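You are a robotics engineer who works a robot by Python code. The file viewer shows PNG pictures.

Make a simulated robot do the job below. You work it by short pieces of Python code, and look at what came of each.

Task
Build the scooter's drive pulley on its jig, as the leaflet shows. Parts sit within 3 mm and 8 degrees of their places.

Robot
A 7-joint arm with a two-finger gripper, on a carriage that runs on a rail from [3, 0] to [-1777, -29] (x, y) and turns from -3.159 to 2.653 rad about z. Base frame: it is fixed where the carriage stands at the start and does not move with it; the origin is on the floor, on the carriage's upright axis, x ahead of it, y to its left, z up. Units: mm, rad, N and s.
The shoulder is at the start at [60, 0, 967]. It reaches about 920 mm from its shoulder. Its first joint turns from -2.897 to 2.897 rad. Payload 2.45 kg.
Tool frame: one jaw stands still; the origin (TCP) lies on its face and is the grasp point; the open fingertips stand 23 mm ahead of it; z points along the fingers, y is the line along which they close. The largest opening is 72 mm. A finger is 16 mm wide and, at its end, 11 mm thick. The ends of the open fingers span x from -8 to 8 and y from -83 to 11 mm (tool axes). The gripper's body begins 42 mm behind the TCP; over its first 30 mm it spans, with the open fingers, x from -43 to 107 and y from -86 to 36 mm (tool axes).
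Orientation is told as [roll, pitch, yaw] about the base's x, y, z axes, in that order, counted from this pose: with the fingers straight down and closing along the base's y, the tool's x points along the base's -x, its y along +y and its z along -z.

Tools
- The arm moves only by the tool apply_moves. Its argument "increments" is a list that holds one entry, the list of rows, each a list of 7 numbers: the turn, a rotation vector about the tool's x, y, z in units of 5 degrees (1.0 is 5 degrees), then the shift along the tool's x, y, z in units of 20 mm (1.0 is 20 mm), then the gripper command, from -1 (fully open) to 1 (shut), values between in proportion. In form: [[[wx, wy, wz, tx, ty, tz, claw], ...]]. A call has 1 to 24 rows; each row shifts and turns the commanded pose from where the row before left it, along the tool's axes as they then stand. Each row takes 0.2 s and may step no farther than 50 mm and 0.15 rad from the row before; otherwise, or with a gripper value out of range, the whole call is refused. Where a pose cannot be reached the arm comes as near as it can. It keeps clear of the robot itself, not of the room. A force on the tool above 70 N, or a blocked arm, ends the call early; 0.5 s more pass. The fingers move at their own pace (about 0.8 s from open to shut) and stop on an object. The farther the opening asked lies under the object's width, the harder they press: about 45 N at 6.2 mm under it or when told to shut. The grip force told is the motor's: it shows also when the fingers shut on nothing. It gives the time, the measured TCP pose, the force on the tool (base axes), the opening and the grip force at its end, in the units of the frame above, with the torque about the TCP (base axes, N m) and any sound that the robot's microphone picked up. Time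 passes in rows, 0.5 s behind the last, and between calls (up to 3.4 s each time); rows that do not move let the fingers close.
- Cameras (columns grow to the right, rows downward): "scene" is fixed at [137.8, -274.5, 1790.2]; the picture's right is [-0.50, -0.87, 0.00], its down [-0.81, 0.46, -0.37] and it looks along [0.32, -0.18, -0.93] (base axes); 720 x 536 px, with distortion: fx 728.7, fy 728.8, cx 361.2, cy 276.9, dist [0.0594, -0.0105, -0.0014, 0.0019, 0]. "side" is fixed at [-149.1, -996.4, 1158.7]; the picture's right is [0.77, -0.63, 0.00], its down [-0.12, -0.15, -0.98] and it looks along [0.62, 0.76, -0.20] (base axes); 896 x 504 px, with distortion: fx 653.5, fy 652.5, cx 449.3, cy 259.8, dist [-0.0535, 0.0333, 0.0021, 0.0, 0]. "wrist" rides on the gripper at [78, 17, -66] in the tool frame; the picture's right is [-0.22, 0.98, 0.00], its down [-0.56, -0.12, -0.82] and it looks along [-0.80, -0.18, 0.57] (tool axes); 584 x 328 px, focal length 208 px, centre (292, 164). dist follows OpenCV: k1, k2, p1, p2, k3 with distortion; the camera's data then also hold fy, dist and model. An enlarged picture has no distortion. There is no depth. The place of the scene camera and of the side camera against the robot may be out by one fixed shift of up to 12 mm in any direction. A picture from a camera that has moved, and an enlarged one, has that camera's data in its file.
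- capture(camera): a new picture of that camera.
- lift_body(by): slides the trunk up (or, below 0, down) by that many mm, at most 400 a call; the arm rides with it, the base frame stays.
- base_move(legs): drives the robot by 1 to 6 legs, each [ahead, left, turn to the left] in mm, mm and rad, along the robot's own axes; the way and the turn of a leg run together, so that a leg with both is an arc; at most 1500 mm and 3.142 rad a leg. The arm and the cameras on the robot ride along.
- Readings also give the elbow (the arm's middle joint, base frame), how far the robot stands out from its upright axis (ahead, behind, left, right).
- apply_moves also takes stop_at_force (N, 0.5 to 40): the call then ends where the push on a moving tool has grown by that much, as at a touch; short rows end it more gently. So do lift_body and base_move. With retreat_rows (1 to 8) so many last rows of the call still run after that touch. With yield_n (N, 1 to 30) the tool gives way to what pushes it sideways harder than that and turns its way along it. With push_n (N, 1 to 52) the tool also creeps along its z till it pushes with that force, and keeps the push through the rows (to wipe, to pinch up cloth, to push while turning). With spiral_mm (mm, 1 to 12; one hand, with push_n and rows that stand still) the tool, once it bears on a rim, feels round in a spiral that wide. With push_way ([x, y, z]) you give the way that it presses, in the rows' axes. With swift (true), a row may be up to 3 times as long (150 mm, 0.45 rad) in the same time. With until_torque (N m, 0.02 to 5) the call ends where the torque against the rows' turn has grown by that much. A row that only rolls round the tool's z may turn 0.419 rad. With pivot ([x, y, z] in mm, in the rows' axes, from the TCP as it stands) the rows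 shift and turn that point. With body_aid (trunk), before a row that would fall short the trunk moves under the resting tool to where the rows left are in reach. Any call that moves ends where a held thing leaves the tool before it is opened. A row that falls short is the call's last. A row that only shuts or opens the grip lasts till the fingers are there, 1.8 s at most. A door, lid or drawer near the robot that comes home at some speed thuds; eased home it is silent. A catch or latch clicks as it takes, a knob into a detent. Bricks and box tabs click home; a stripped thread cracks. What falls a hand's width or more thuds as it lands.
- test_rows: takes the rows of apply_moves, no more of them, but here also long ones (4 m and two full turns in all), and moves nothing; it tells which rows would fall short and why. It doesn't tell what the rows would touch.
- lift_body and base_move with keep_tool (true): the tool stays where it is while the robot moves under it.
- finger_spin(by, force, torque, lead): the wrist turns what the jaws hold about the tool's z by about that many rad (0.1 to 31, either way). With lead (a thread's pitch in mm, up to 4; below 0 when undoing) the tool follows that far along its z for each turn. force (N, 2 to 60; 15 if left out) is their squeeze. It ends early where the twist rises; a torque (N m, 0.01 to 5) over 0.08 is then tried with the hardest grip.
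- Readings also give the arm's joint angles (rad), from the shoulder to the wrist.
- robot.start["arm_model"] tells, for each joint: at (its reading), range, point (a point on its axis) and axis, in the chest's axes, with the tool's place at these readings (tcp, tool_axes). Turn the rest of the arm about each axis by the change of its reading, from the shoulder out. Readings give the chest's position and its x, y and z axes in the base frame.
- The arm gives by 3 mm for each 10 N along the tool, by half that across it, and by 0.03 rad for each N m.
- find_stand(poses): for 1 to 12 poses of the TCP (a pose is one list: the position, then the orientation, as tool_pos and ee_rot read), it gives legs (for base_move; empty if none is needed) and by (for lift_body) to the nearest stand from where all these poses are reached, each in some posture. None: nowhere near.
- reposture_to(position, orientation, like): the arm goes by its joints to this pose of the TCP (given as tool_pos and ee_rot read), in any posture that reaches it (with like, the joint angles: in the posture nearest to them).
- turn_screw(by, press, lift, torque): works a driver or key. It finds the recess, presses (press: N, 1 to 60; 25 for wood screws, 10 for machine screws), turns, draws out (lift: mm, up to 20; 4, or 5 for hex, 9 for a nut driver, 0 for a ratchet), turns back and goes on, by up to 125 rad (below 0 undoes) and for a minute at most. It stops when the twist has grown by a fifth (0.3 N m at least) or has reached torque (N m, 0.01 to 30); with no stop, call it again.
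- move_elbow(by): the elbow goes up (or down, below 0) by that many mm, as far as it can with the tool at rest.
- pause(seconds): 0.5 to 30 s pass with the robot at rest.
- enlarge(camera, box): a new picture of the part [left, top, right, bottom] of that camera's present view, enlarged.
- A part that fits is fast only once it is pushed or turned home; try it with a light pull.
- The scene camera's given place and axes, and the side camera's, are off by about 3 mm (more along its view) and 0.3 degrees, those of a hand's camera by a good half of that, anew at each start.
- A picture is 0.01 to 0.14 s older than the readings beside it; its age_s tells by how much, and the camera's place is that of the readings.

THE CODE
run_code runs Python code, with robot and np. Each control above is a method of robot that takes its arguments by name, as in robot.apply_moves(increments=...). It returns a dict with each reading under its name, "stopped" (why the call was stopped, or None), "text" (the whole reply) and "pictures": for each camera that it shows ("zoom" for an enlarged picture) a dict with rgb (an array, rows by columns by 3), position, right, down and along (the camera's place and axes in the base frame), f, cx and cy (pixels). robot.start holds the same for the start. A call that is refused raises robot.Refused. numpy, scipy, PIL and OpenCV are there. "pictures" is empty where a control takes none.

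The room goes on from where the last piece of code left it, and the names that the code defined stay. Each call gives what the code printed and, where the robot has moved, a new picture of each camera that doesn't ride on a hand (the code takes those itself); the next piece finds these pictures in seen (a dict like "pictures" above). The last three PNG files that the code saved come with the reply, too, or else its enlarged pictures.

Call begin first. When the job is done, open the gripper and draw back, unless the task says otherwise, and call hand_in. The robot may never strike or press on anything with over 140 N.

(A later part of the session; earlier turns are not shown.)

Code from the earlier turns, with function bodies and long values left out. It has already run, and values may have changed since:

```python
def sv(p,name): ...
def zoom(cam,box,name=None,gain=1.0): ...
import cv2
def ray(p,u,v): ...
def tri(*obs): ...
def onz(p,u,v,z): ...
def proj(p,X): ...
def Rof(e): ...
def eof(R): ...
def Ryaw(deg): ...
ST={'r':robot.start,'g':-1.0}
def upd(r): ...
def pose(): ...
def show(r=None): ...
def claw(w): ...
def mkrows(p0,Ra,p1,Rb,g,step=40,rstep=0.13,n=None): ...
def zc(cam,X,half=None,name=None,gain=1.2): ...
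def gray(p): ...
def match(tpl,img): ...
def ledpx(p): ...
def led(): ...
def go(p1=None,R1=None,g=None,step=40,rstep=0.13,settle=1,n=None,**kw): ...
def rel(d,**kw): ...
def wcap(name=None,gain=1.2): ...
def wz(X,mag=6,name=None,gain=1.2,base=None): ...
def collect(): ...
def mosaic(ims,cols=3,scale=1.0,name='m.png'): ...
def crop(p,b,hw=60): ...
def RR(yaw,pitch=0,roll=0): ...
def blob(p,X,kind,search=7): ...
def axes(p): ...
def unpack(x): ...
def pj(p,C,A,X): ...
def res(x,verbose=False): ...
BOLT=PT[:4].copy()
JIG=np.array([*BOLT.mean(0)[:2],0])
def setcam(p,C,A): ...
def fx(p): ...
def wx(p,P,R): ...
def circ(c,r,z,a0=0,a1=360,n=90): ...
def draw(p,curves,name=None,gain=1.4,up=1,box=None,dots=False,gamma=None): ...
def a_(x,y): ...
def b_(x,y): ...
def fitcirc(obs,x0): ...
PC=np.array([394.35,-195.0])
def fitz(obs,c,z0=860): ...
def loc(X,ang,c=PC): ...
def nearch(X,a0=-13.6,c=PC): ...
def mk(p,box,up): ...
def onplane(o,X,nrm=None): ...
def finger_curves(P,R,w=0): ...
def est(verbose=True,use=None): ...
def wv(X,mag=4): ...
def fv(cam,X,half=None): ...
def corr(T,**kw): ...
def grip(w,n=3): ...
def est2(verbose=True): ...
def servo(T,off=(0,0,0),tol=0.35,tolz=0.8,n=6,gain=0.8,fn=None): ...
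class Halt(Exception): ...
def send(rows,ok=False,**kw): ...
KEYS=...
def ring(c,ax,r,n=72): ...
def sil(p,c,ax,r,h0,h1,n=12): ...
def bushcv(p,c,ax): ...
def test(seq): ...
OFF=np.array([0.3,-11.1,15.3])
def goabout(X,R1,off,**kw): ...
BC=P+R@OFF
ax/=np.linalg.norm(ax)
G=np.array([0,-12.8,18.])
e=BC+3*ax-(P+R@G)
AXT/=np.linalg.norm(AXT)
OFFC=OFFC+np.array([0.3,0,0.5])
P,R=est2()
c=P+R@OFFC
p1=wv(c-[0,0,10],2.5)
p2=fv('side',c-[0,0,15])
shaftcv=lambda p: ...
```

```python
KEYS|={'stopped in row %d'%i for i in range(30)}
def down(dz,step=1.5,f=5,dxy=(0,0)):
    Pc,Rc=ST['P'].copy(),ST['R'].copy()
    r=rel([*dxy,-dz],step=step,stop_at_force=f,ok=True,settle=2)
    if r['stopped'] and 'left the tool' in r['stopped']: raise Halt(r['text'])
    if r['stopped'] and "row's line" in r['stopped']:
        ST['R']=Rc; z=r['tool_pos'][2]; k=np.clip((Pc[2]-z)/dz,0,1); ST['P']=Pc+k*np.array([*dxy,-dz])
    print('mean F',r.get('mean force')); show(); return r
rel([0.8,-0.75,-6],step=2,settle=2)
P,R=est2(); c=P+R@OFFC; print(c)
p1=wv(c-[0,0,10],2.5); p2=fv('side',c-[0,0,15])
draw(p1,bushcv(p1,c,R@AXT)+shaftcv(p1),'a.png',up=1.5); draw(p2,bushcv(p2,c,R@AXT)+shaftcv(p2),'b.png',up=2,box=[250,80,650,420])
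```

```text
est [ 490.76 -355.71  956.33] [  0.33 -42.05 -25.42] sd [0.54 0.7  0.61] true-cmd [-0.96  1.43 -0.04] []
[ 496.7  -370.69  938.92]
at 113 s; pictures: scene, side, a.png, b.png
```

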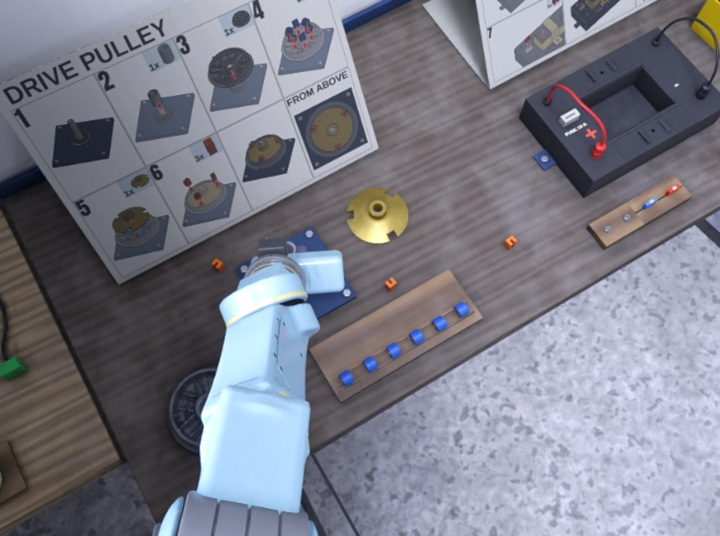

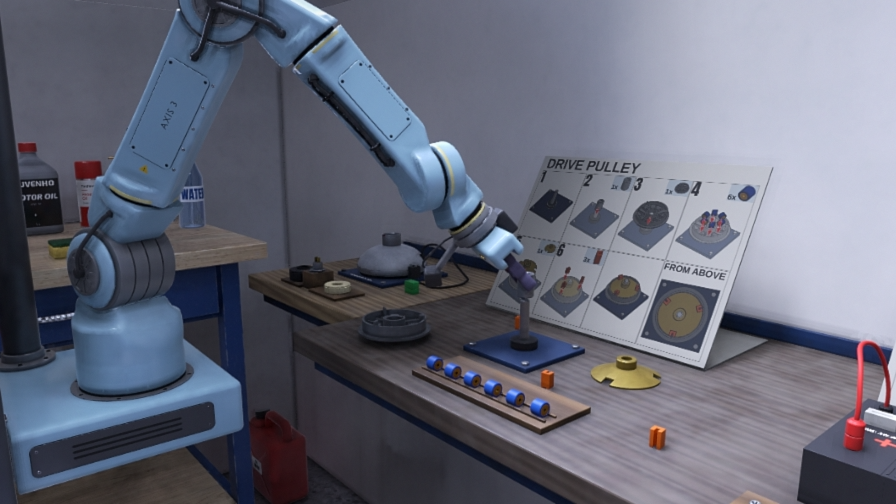

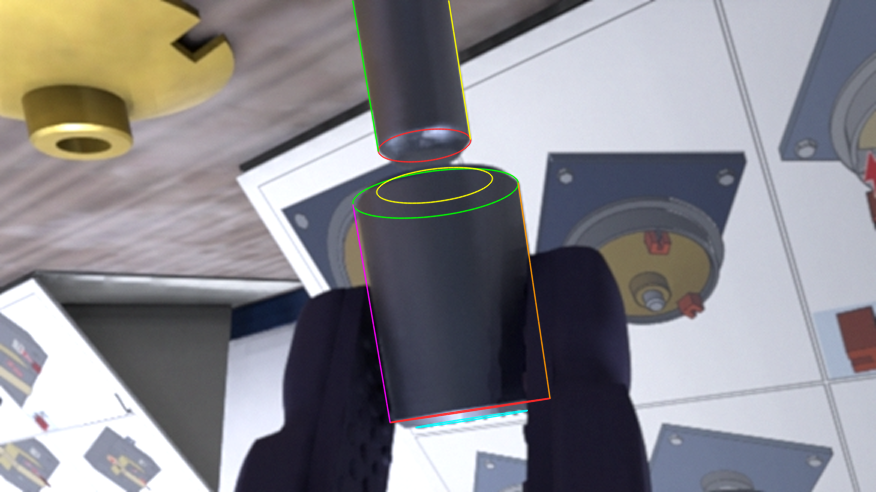

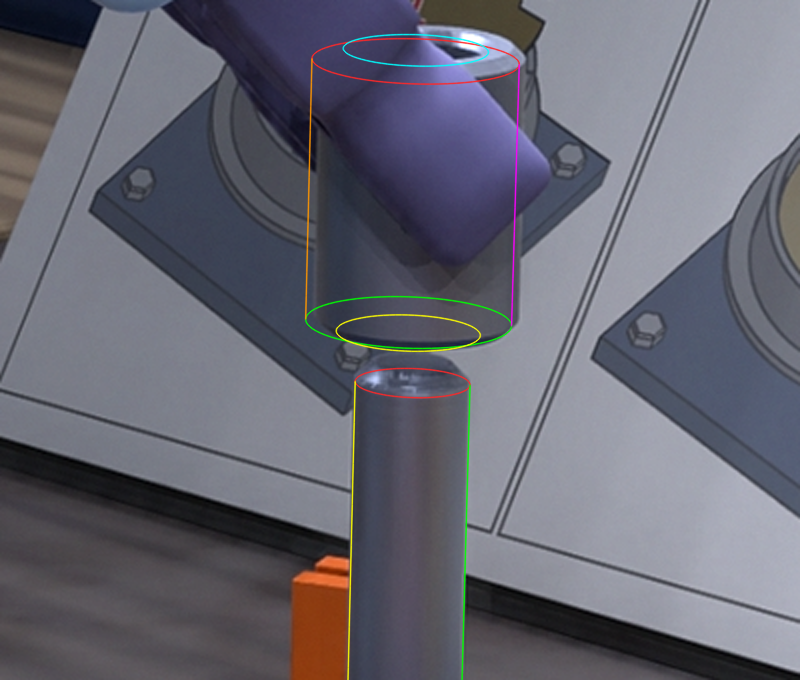

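```python
r=down(15,step=1.5,f=6)
if not r['stopped']: r=down(25,step=2.5,f=6)
print(ST['r']['joint angles'])
zoom('side',[380,220,600,380],'a.png',1.3)
```

```text
mean F [-2.02, -2.93, 0.14]
t 115.7 pos [ 490.9 -356.2  942.2] rot [  0.   -42.   -25.21] F [-2.0, -2.0, 0.5] M [-0.1, 0.04, -0.08] w 22.6 gf 45.0 stop None
mean F [-1.34, -2.16, -0.06]
t 118.3 pos [ 490.5 -355.7  915.5] rot [  0.17 -42.11 -25.38] F [-1.2, -3.2, 0.0] M [-0.03, 0.0, -0.04] w 22.6 gf 44.8 stop None
[1.292, 0.623, 0.71, 2.051, 0.881, -0.208, -1.204]
at 118 s; pictures: scene, side, a.png
```

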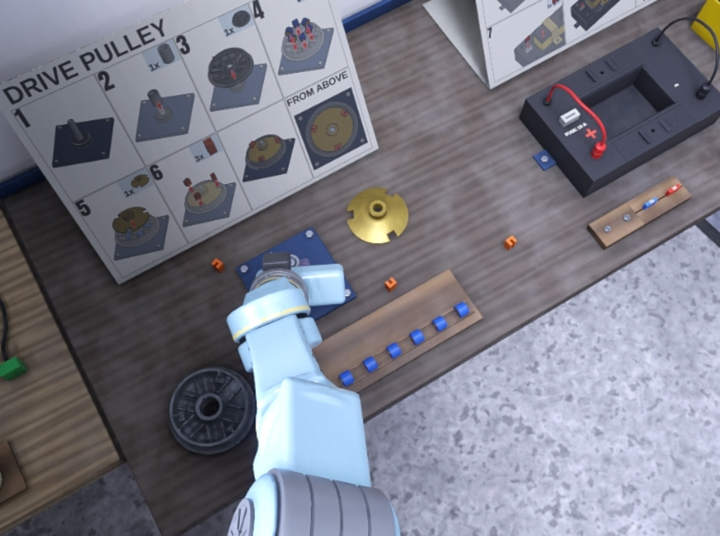

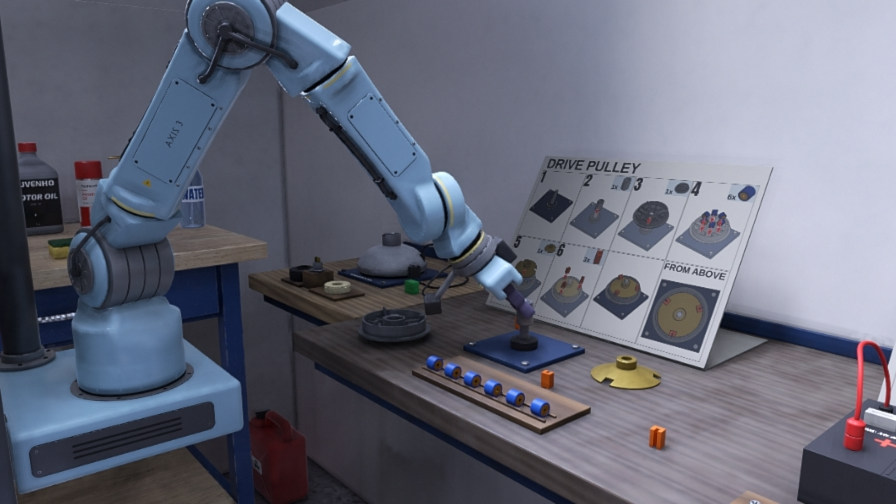

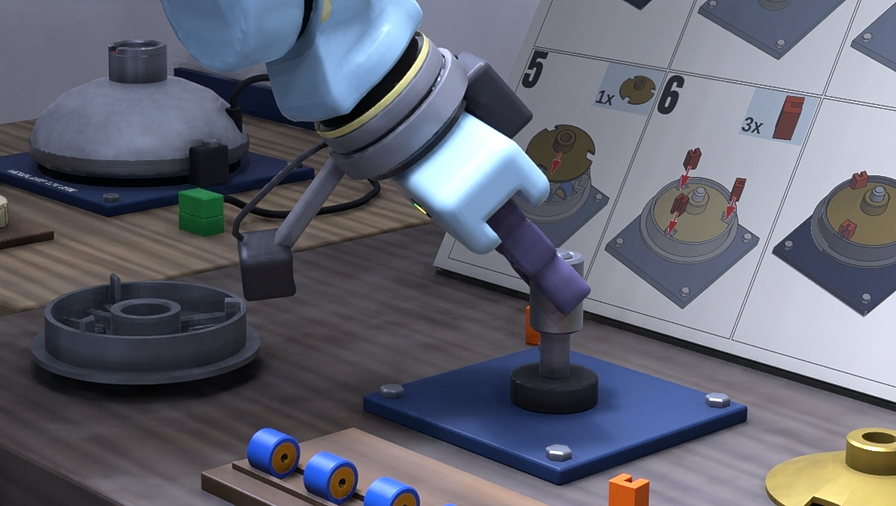

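```python
r=down(17,step=2.5,f=7,dxy=(-0.3,-0.5))
if not r['stopped']: r=down(7,step=0.7,f=5)
p2=fv('side',[*JIG[:2],880]); c=np.array([*JIG[:2],877.6])
draw(p2,bushcv(p2,c,[0,0,1])[:2],'b.png',up=2,box=[250,80,650,420])
```

```text
mean F [-1.07, -2.4, -0.52]
t 120.3 pos [ 490.4 -355.5  898.4] rot [  0.29 -42.11 -25.38] F [-1.5, -2.1, -0.6] M [-0.02, 0.02, -0.03] w 22.6 gf 45.4 stop None
STOP: stopped in row 10: the force on the tool changed by as much as was asked; the commanded pose now lies on the row's line, as far along as the tool got
t 122.8 pos [ 491.  -355.3  895.4] rot [  0.29 -42.   -25.38] F [-0.9, -1.0, 0.3] M [0.02, 0.01, -0.03] w 22.6 gf 44.7 stop stopped in row 10: the force on the tool changed by as much as was asked; the commanded pose now lies on the row's line, as far along as the tool got
mean F None
t 122.8 pos [ 491.  -355.3  895.4] rot [  0.29 -42.   -25.38] F [-0.9, -1.0, 0.3] M [0.02, 0.01, -0.03] w 22.6 gf 44.7 stop stopped in row 10: the force on the tool changed by as much as was asked; the commanded pose now lies on the row's line, as far along as the tool got
at 123 s; pictures: scene, side, b.png
```

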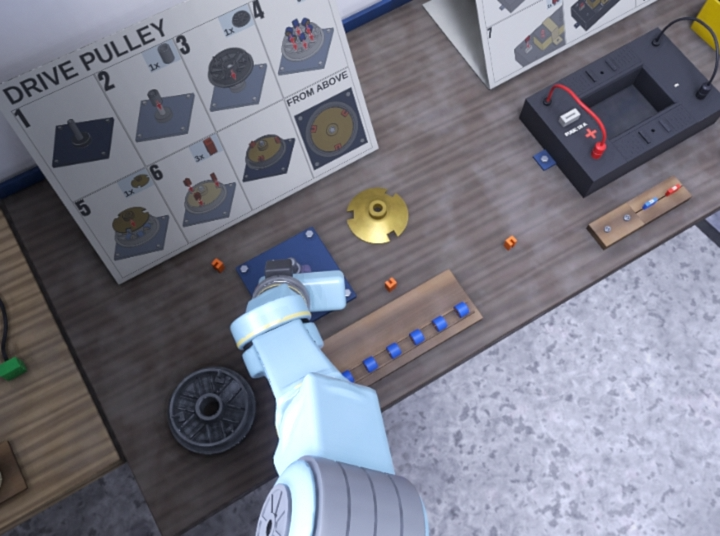

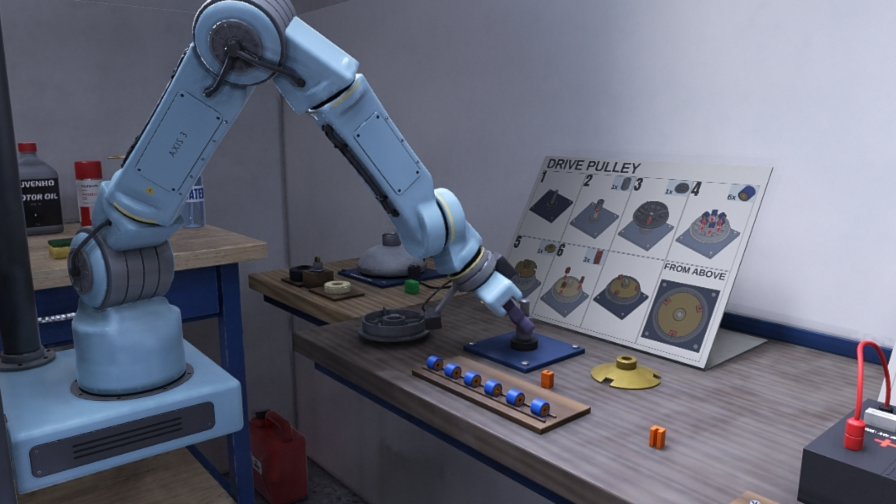

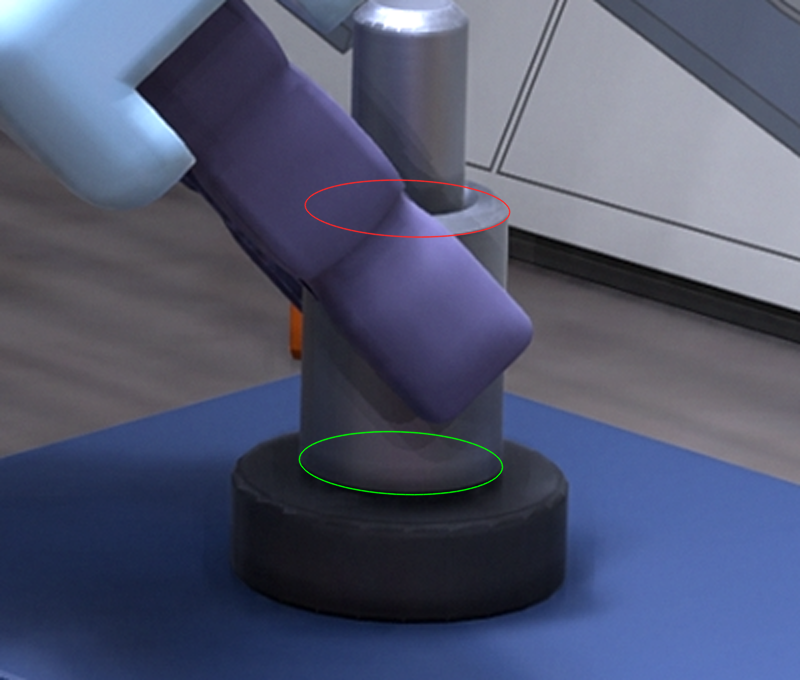

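```python
send([[0,0,0,0,0,0,claw(40)]]*2); show()
rel(ST['R']@np.array([0,3,0]),step=3)
rel(ST['R']@np.array([0,0,-50]),step=10,stop_at_force=8); show()
go([430,-300,1000],RR(-10,0),step=15,rstep=0.07); show(); print(ST['r']['joint angles'])
L=zoom('side',[630,262,740,365]); sv(L,'a.png')
L2=zoom('scene',[280,70,400,180]); sv(L2,'b.png')
```

```text
t 123.5 pos [ 492.3 -356.   895. ] rot [  0.29 -42.   -25.38] F [-0.1, 0.9, 0.7] M [-0.01, 0.01, 0.0] w 40.4 gf 0.1 stop None
t 126.4 pos [ 461.4 -338.7  931.2] rot [  0.29 -42.11 -25.38] F [-0.7, 0.7, -0.5] M [0.02, 0.0, -0.01] w 40.4 gf 0.1 stop None
t 129.1 pos [ 428.5 -298.4  998.1] rot [  0.11  -0.23 -10.03] F [0.3, -0.7, 0.1] M [-0.03, 0.02, 0.01] w 40.4 gf 0.0 stop None
[0.442, 0.389, -0.316, 1.796, -0.166, 1.147, -0.956]
at 129 s; pictures: scene, side, a.png, b.png
```

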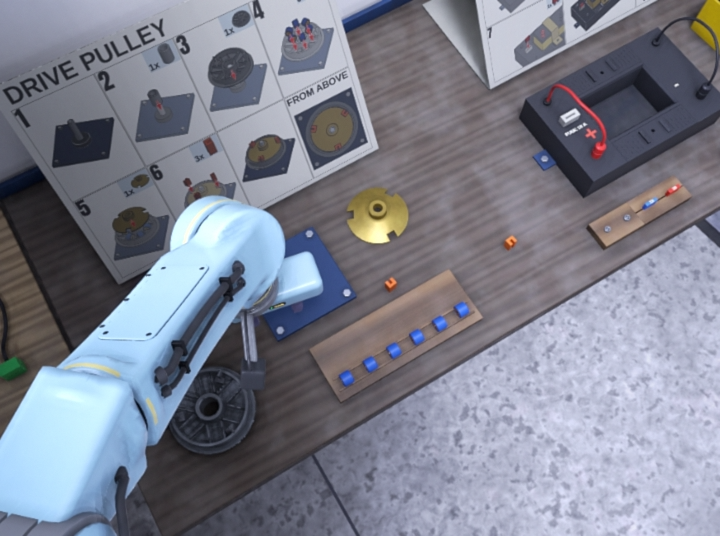

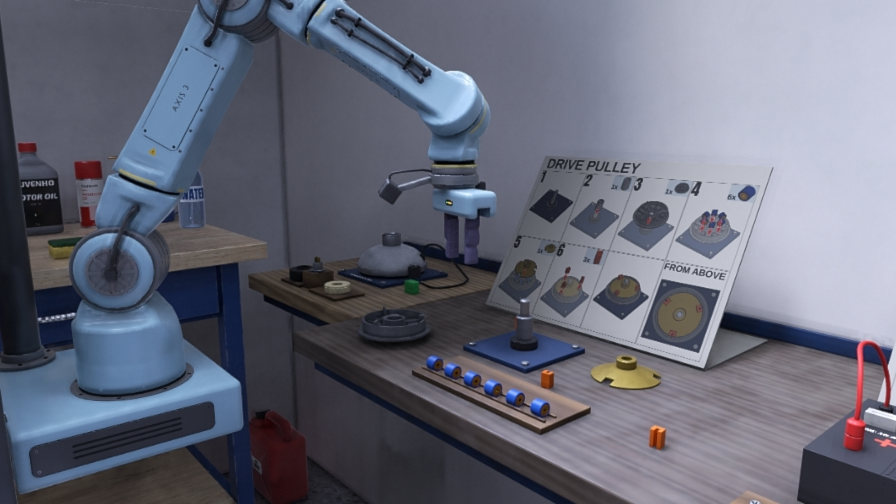

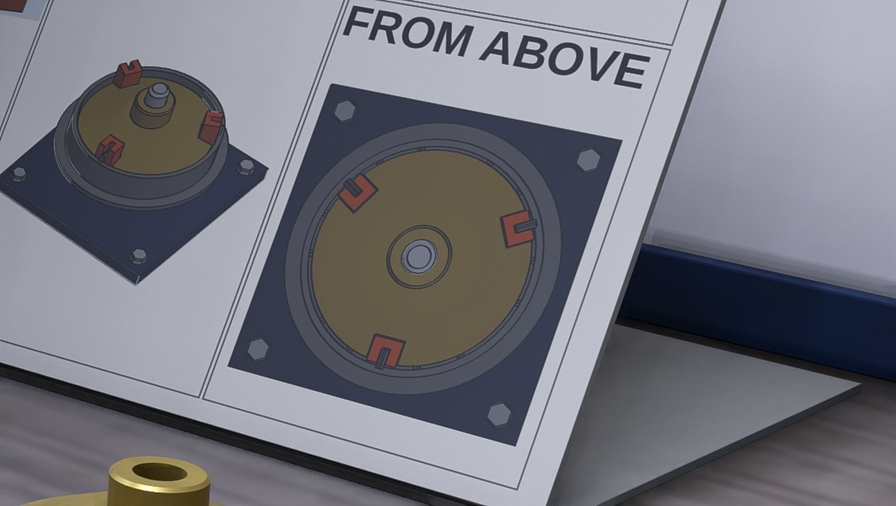

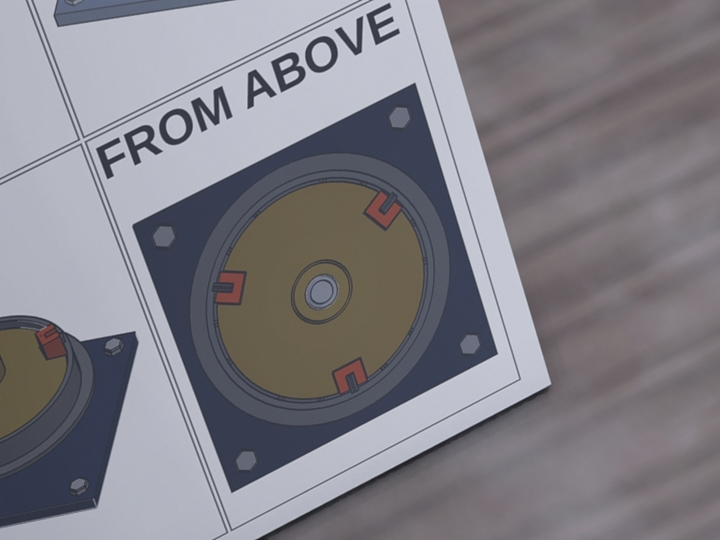

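```python
src=np.float32([[345,111],[588,160],[499,414],[258,349]]); k=7
dst=np.float32([[-52,-52],[52,-52],[52,52],[-52,52]])*k+450
H=cv2.getPerspectiveTransform(src,dst); im=cv2.warpPerspective(L['rgb'],H,(900,900),flags=cv2.INTER_CUBIC)
sv(np.clip(im*1.5,0,255).astype(np.uint8),'a.png')
q=cv2.perspectiveTransform(np.float32([[[536,224],[344,181],[381,367]]]),H)[0]-450
print(np.degrees(np.arctan2(-q[:,1],q[:,0])),np.linalg.norm(q,axis=1)/k)
d=(BOLT[3]-BOLT[0])+(BOLT[2]-BOLT[1]); print('jig yaw',np.degrees(np.arctan2(d[1],d[0])))
```

```text
[ 29.4  150.78 -89.31] [46.89 47.76 46.23]
jig yaw 0.9155152192558537
at 129 s; pictures: a.png
```

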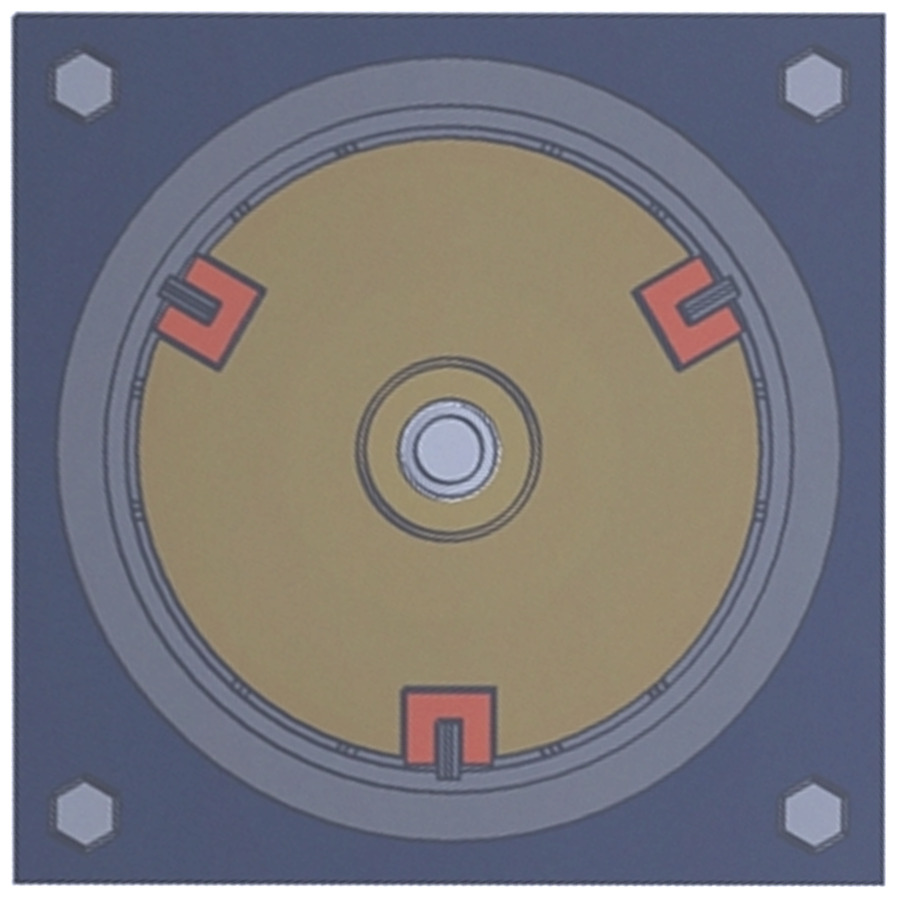

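```python
def pulcv(c,z0,a0,full=True):
    """z0 = bottom of the pulley, a0 = angle of one rib"""
    out=[circ(c,17,z0+30),circ(c,49,z0+30),circ(c,46,z0+30)]
    for k in range(3):
        a=np.radians(a0+120*k); u=np.array([np.cos(a),np.sin(a),0]); out.append(np.array([[*c[:2],z0+36]])+np.outer([39.3,47],u))
    if full:
        for k in range(6):
            a=np.radians(a0+30+60*k); u=np.array([np.cos(a),np.sin(a),0]); v=np.array([-u[1],u[0],0])
            for s in (1,-1): out.append(np.array([[*c[:2],z0+20]])+np.outer([19.4,44.3],u)+s*9.2*v)
    return out
R=Ryaw(16.4); OFFP=np.array([0,-17.6,14.3]); HUB=np.array([*PC,870.5])
T=HUB-R@OFFP; print(T)
go(T+[0,0,50],R,g=claw(42),step=25)
go(T+[0,0,16],step=6,settle=2)
P,R=est()
p1=wv(HUB,2.2); p2=fv('side',HUB)
cv=pulcv(PC,840.5,-43.6)+finger_curves(P,R,42)
draw(p1,cv,'a.png',up=2,gain=1.8); draw(p2,cv[:6]+cv[-2:],'b.png')
```

```text
[ 389.38 -178.12  884.8 ]
est [ 389.6  -175.98  898.47] [-0.07 -0.13 16.37] sd [0.12 0.1  0.17] true-cmd [ 0.22  2.14 -2.33] [(0, [0.01, -0.17]), ('scene', [-0.03, 0.09]), ('side', [-0.06, 0.28])]
at 133 s; pictures: scene, side, a.png, b.png
```

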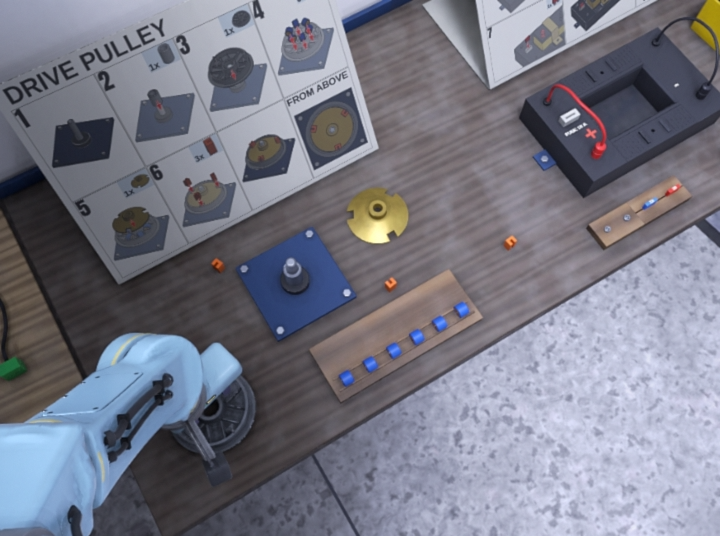

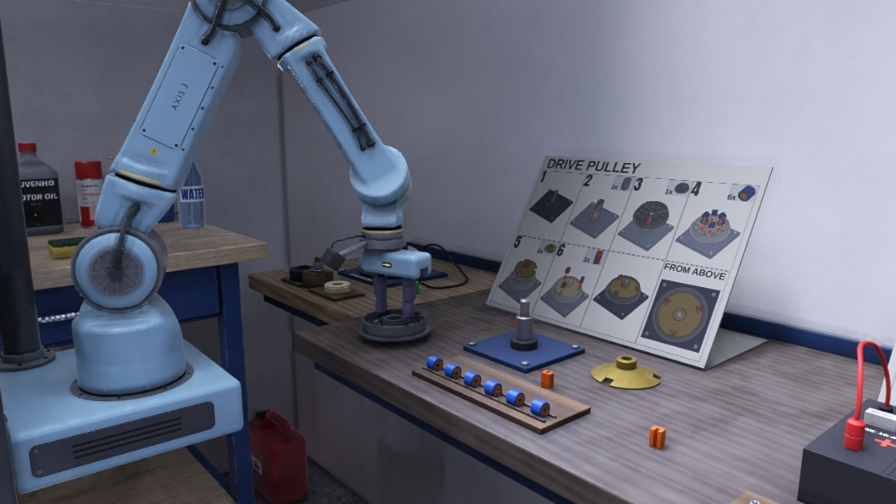

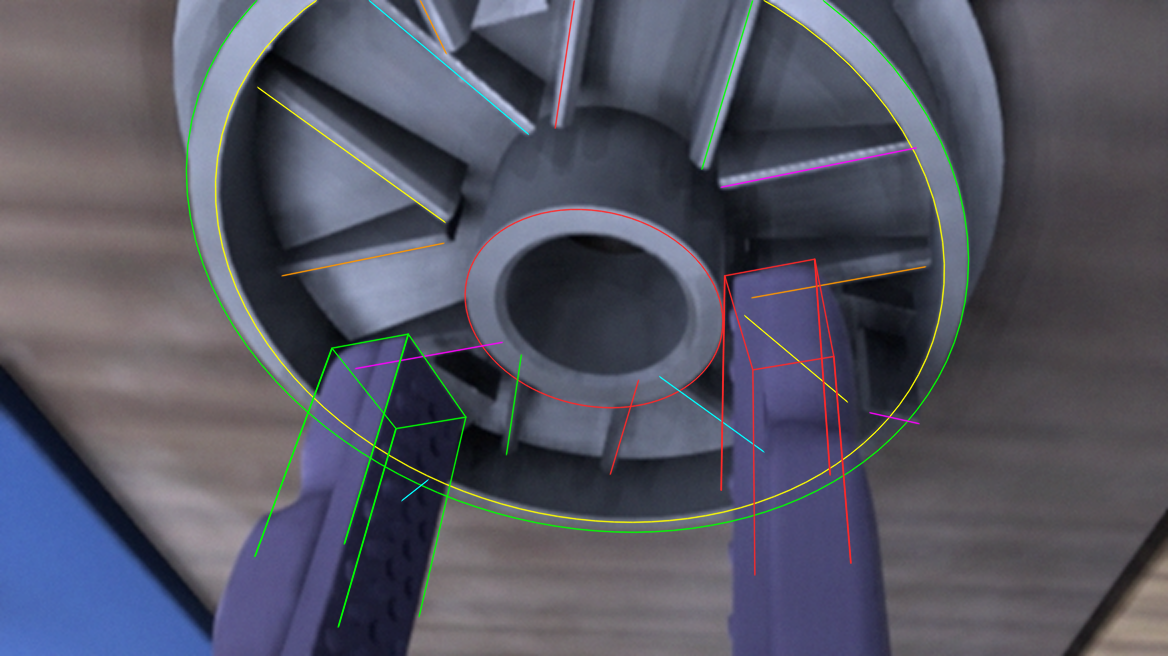

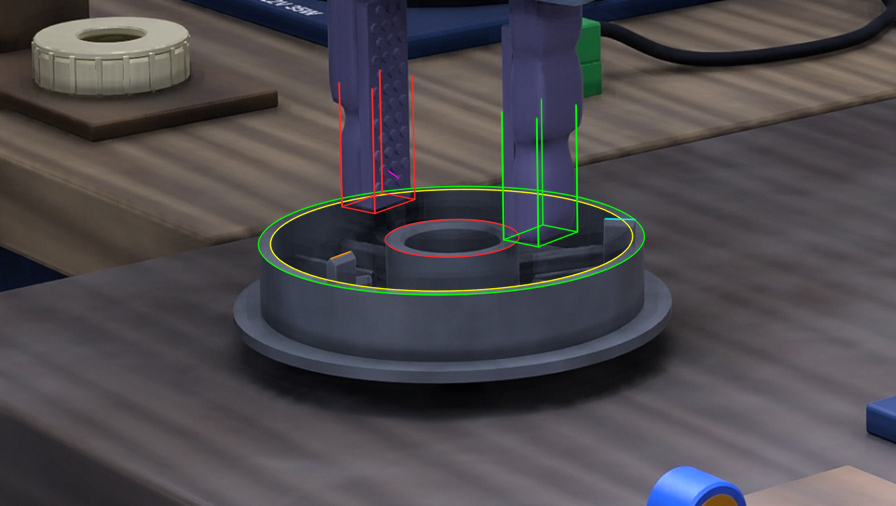

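```python
ST['P']=ST['P']+np.array([0,1.6,-1.6])
P,R=servo(T+[0,0,11],tol=0.5)
r=down(P[2]-884.4,step=1.5,f=5); P,R=est2()
print('hub in tool',R.T@(HUB-P))
if not r['stopped']:
    send([[0,0,0,0,0,0,1]]*2); show(); P,R=est2()
    OFFP=R.T@(HUB-P); OFFP[1]=-16.2; RP=R.copy(); print(OFFP)
    rel([0,0,6],step=1.5,settle=3); show(); print(ST['r']['mean force'])
    r=upd(robot.pause(seconds=2)); show()
    P,R=est2(); c=P+R@OFFP; print(c)
    p1=wv(c,2.2); p2=fv('side',c); cv=pulcv(c,c[2]-30,-43.6)
    draw(p1,cv,'a.png',up=2,gain=1.8); draw(p2,cv[:6]+[circ(c,56,c[2]-17.3)],'b.png')
```

```text
servo 5 err [ 0.46 -0.88 -0.  ] rot [-0.02 -0.17 16.34] true-cmd [-0.48  1.12 -0.66]
mean F [-0.48, 0.41, 0.6]
t 138.4 pos [ 388.1 -177.8  885. ] rot [-0.17 -0.17 16.39] F [-0.1, 0.3, 0.9] M [-0.03, 0.01, -0.03] w 41.7 gf 0.0 stop None
est [ 388.66 -178.23  885.12] [-0.04 -0.17 16.31] sd [0.13 0.11 0.16] true-cmd [-0.74  0.13  0.06] [(0, [0.06, -0.1]), ('scene', [-0.14, 0.09]), ('side', [0.01, 0.25])]
hub in tool [ -0.7  -17.69  14.63]
t 139.4 pos [ 388.2 -178.   885.1] rot [-0.17 -0.17 16.39] F [-0.1, -1.4, 0.1] M [-0.01, -0.03, -0.01] w 33.6 gf 44.3 stop None
est [ 388.84 -178.48  885.28] [-0.01 -0.18 16.31] sd [0.13 0.11 0.18] true-cmd [-0.56 -0.13  0.22] [(0, [0.06, -0.13]), ('scene', [-0.14, 0.1]), ('side', [-0.01, 0.31])]
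[ -0.6  -16.2   14.79]
t 140.9 pos [ 388.3 -178.3  890.4] rot [-0.06 -0.06 16.39] F [-0.3, -0.1, -2.5] M [0.01, 0.0, -0.01] w 33.6 gf 45.0 stop None
[-0.05, -0.08, -2.62]
t 142.9 pos [ 388.4 -178.3  890.6] rot [-0.06 -0.06 16.39] F [-0.4, -0.2, -3.2] M [0.04, -0.01, -0.02] w 33.6 gf 44.8 stop None
est [ 388.06 -177.44  890.78] [ 0.04 -0.07 16.39] sd [0.12 0.1  0.16] true-cmd [-1.34  0.91 -0.29] [(0, [0.05, -0.13]), ('scene', [-0.07, 0.09]), ('side', [0.03, 0.24])]
[ 393.23 -192.8   875.98]
at 143 s; pictures: scene, side, a.png, b.png
```

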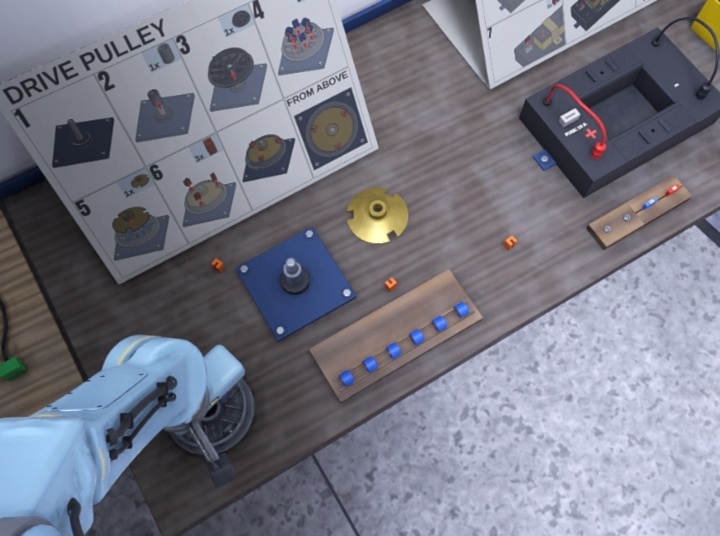

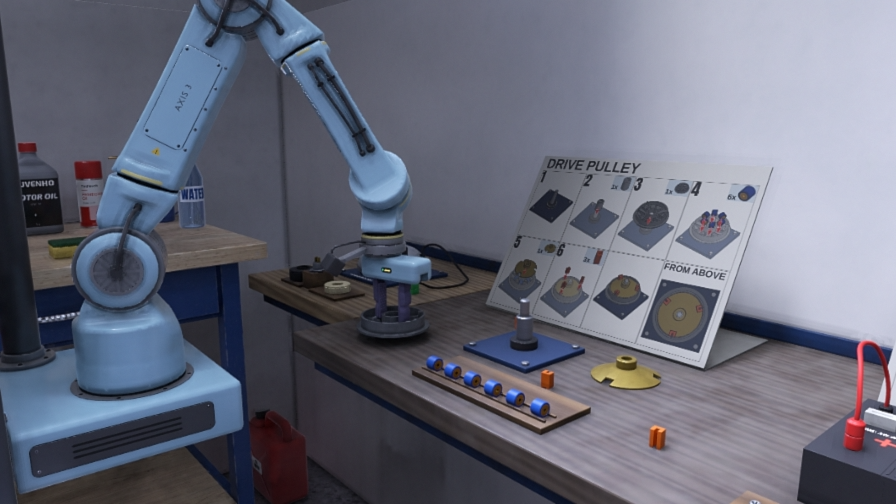

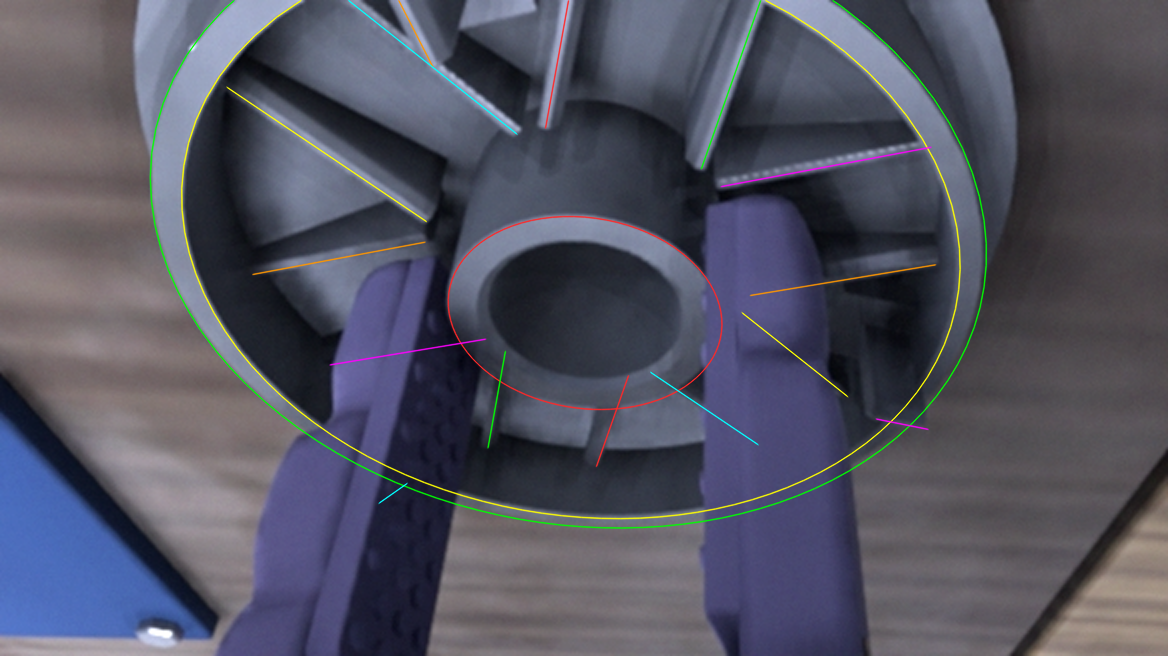

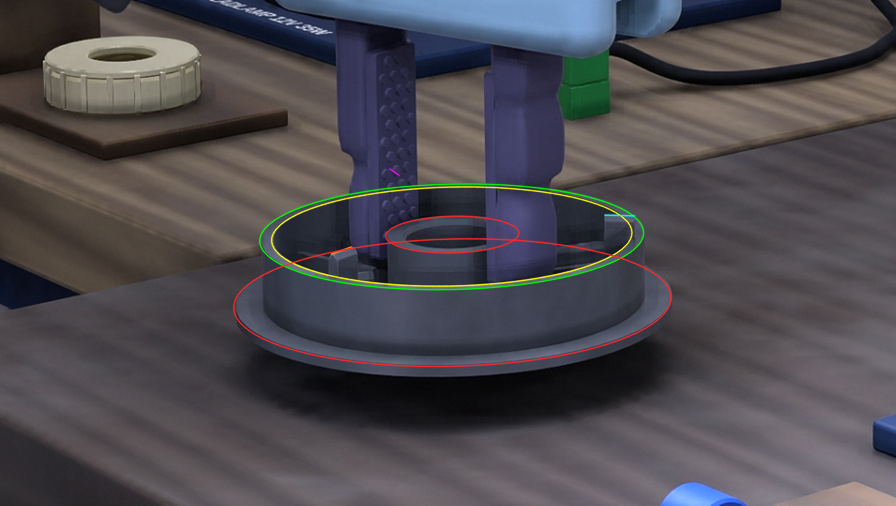

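```python
OFFP[1]=-16.35
goabout([420,-240,900],10,OFFP,step=8); show()
goabout([430,-255,958],5,OFFP,step=7); show()
goabout([*JIG[:2],958],0.9,OFFP,step=9,settle=2); show()
P,R=servo([*JIG[:2],953],OFFP,tol=0.5); P,R=est2(); c=P+R@OFFP; print(c)
a0=-43.6+np.degrees(eof(R)[2]-eof(RP)[2]); print(a0)
p1=wv(c,2.0); p2=fv('side',c-[0,0,30]); cv=pulcv(c,c[2]-30,a0)
draw(p1,cv,'a.png',up=2,gain=1.8); draw(p2,cv[:6]+[circ(c,56,c[2]-17.3)]+shaftcv(p2),'b.png')
```

```text
t 144.9 pos [ 415.7 -222.8  915.3] rot [0.   0.06 9.85] F [-1.0, -0.1, -2.2] M [0.02, 0.01, 0.02] w 33.6 gf 44.7 stop None
t 147.1 pos [ 427.3 -240.   972.3] rot [-0.11  0.    4.98] F [0.3, 0.5, -3.1] M [0.06, 0.06, 0.02] w 33.6 gf 44.7 stop None
t 150.6 pos [ 495.8 -355.3  971.3] rot [ 0.17 -0.06  1.2 ] F [0.2, -0.6, -2.6] M [0.06, 0.01, -0.01] w 33.6 gf 44.5 stop None
servo 5 err [-0.15  0.61 -0.23] rot [ 0.21 -0.09  1.16] true-cmd [-0.42 -0.24 -0.68]
est [ 496.07 -355.74  968.07] [ 0.21 -0.09  1.16] sd [0.15 0.14 0.15] true-cmd [-0.42 -0.24 -0.68] [('scene', [-0.05, -0.04]), ('side', [-0.02, 0.07])]
[ 497.02 -372.02  953.23]
-58.751464335061186
at 154 s; pictures: scene, side, a.png, b.png
```

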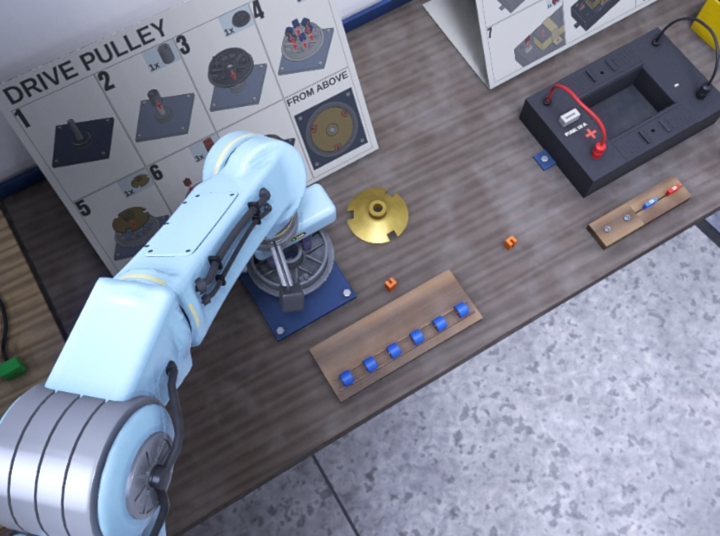

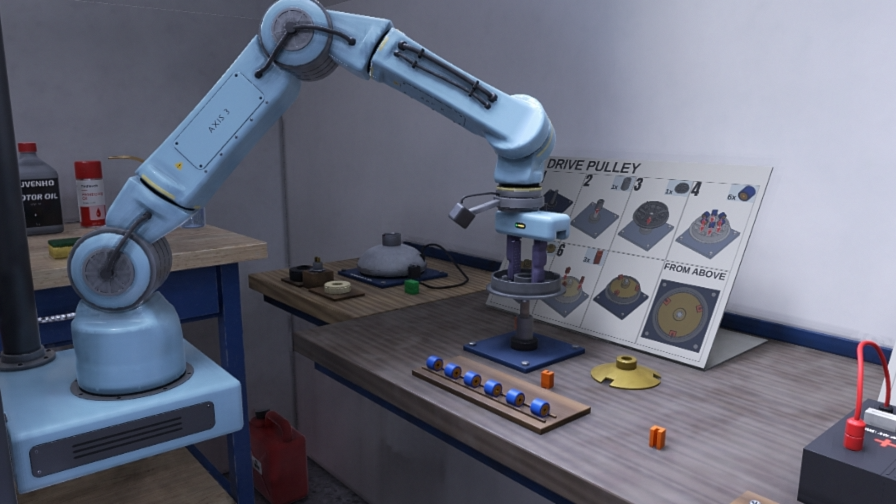

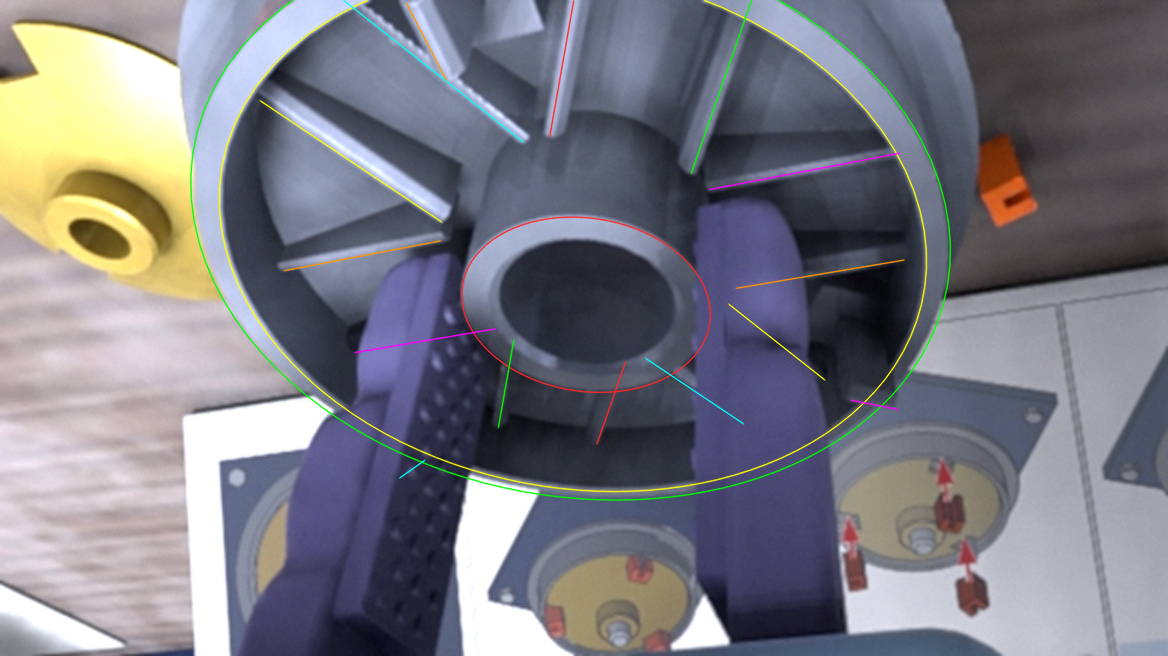

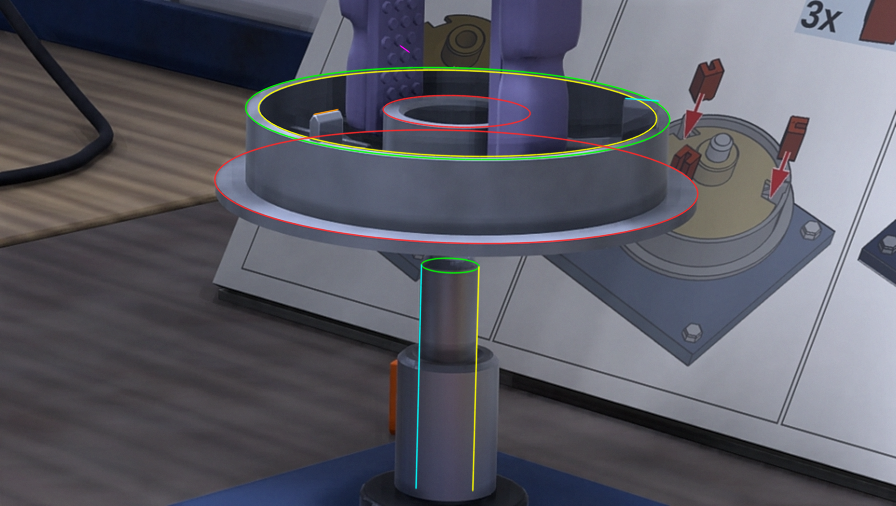

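```python
r=down(25,step=2.5,f=5,dxy=(-0.1,0.4)); P,R=est2(); e=np.array([*JIG[:2],928])-(P+R@OFFP); print('err',e)
if not r['stopped']:
    if np.linalg.norm(e[:2])>0.7: P,R=servo([*JIG[:2],928],OFFP,tol=0.7,n=4,gain=0.7)
    r=down(12,step=1,f=6); P,R=est2(); print(P+R@OFFP)
if not r['stopped']:
    r=down(21,step=2,f=7); P,R=est2(); print(P+R@OFFP)
c=P+R@OFFP; p2=fv('side',c-[0,0,15]); cv=pulcv(c,c[2]-30,a0)
draw(p2,cv[:6]+[circ(c,56,c[2]-17.3)],'b.png')
```

```text
mean F [-0.08, 0.02, -2.69]
t 156.9 pos [ 496.  -355.2  941.8] rot [ 0.29 -0.06  1.2 ] F [-0.2, 0.2, -1.9] M [0.02, -0.01, -0.02] w 33.6 gf 44.5 stop None
est [ 495.86 -356.21  943.27] [ 0.27 -0.12  1.23] sd [0.15 0.14 0.15] true-cmd [-0.53 -1.11 -0.49] [('scene', [-0.06, 0.03]), ('side', [0.02, 0.03])]
err [ 0.03  1.06 -0.41]
servo 1 err [ 0.41 -0.3  -0.56] rot [ 0.2  -0.04  1.21] true-cmd [-0.9  -0.47 -0.07]
mean F [0.97, 0.24, -3.14]
t 160.6 pos [ 494.8 -355.3  931.5] rot [ 0.17 -0.17  1.2 ] F [0.2, 0.3, -3.2] M [0.04, -0.01, -0.01] w 33.6 gf 45.0 stop None
est [ 494.9  -354.41  931.57] [ 0.14 -0.12  1.18] sd [0.15 0.14 0.15] true-cmd [-1.51 -0.05  0.1 ] [('scene', [0.01, -0.02]), ('side', [0.01, 0.02])]
[ 495.87 -370.71  916.74]
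mean F [-0.35, -0.04, -2.63]
t 163.4 pos [ 495.  -355.8  911.2] rot [ 0.29 -0.06  1.2 ] F [0.4, -0.6, -2.5] M [0.06, -0.01, 0.01] w 33.6 gf 44.7 stop None
est [ 495.49 -354.87  911.14] [ 0.25 -0.11  1.19] sd [0.1  0.1  0.14] true-cmd [-0.92 -0.51  0.67] [(1, [0.18, -0.16]), (2, [-0.28, 0.42]), ('scene', [0.09, -0.09]), ('side', [0.0, -0.07])]
[ 496.46 -371.14  896.28]
at 163 s; pictures: scene, side, b.png
```

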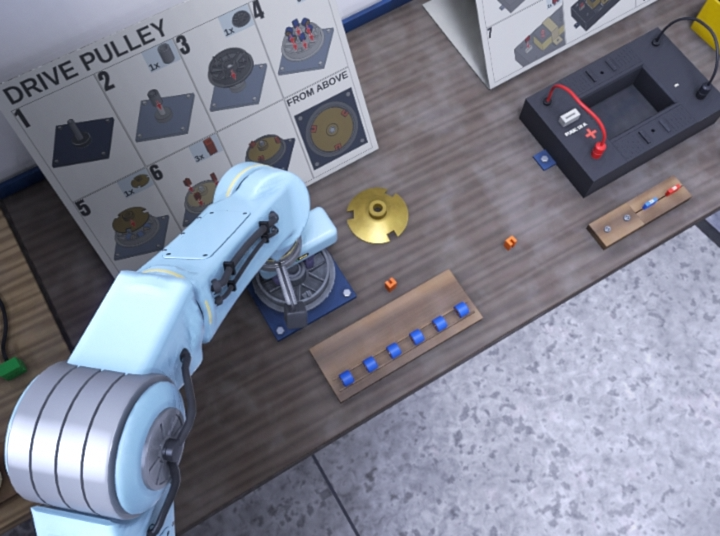

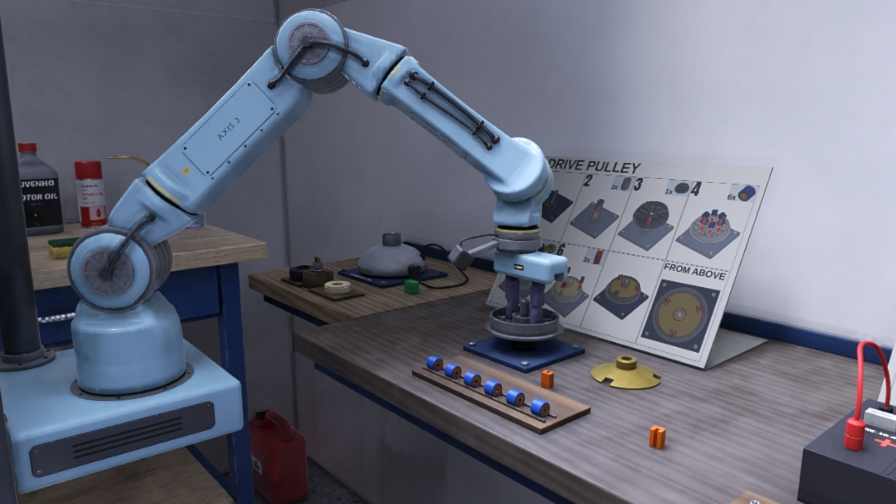

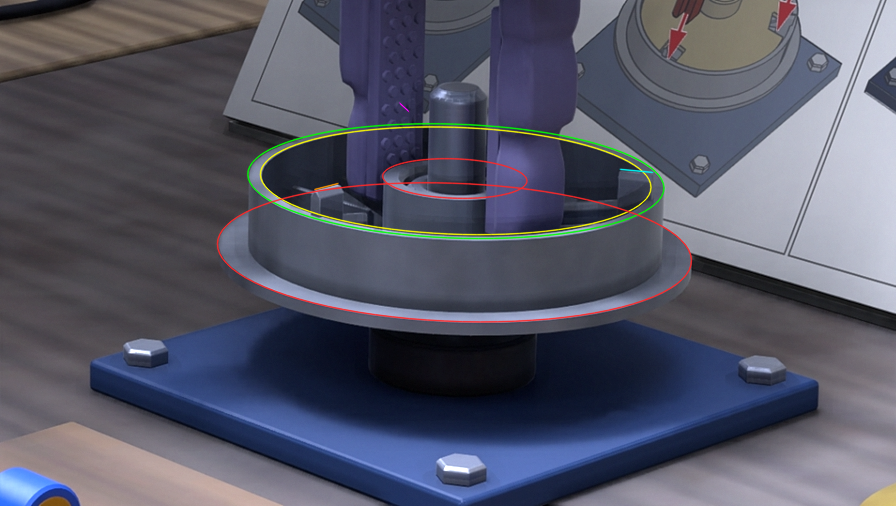

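```python
r=down(10,step=0.7,f=6); P,R=est2(); print(P+R@OFFP)
assert r['stopped'] and abs((P+R@OFFP)[2]-890.5)<1.2
send([[0,0,0,0,0,0,claw(41)]]*2); show()
rel(ST['R']@np.array([0,2.5,0]),step=3)
rel([0,0,25],step=5,stop_at_force=6); rel([0,0,50],step=20)
go([380,-250,1000],0,step=30); show()
pa=fv('scene',[*JIG[:2],880]); pb=fv('side',[*JIG[:2],880]); cv=pulcv(JIG,860.5,a0)
draw(pa,cv,'a.png',1.6,2,box=[100,20,640,530]); draw(pb,cv[:6],'b.png',1.6,2,box=[180,60,720,400])
```

```text
STOP: stopped in row 11: the force on the tool changed by as much as was asked; the commanded pose now lies on the row's line, as far along as the tool got
t 166.2 pos [ 495.2 -354.8  906.4] rot [ 0.17 -0.06  1.2 ] F [0.7, -0.2, -3.1] M [0.04, -0.04, -0.01] w 33.6 gf 45.0 stop stopped in row 11: the force on the tool changed by as much as was asked; the commanded pose now lies on the row's line, as far along as the tool got
mean F None
t 166.2 pos [ 495.2 -354.8  906.4] rot [ 0.17 -0.06  1.2 ] F [0.7, -0.2, -3.1] M [0.04, -0.04, -0.01] w 33.6 gf 45.0 stop stopped in row 11: the force on the tool changed by as much as was asked; the commanded pose now lies on the row's line, as far along as the tool got
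est [ 494.89 -354.38  905.54] [ 0.17 -0.08  1.17] sd [0.09 0.1  0.14] true-cmd [-1.52 -0.02 -0.86] [(1, [0.07, -0.06]), ('scene', [-0.1, 0.05]), ('side', [-0.04, 0.08])]
[ 495.84 -370.67  890.7 ]
t 166.9 pos [ 495.3 -354.8  906.5] rot [ 0.   -0.06  0.69] F [0.2, -0.7, -0.4] M [-0.01, -0.02, 0.01] w 40.8 gf 0.2 stop None
t 171.5 pos [ 377.9 -249.5 1001.5] rot [-0.06 -0.23  0.17] F [0.0, 1.0, -0.4] M [-0.01, 0.01, 0.01] w 40.7 gf 0.1 stop None
at 172 s; pictures: scene, side, a.png, b.png
```

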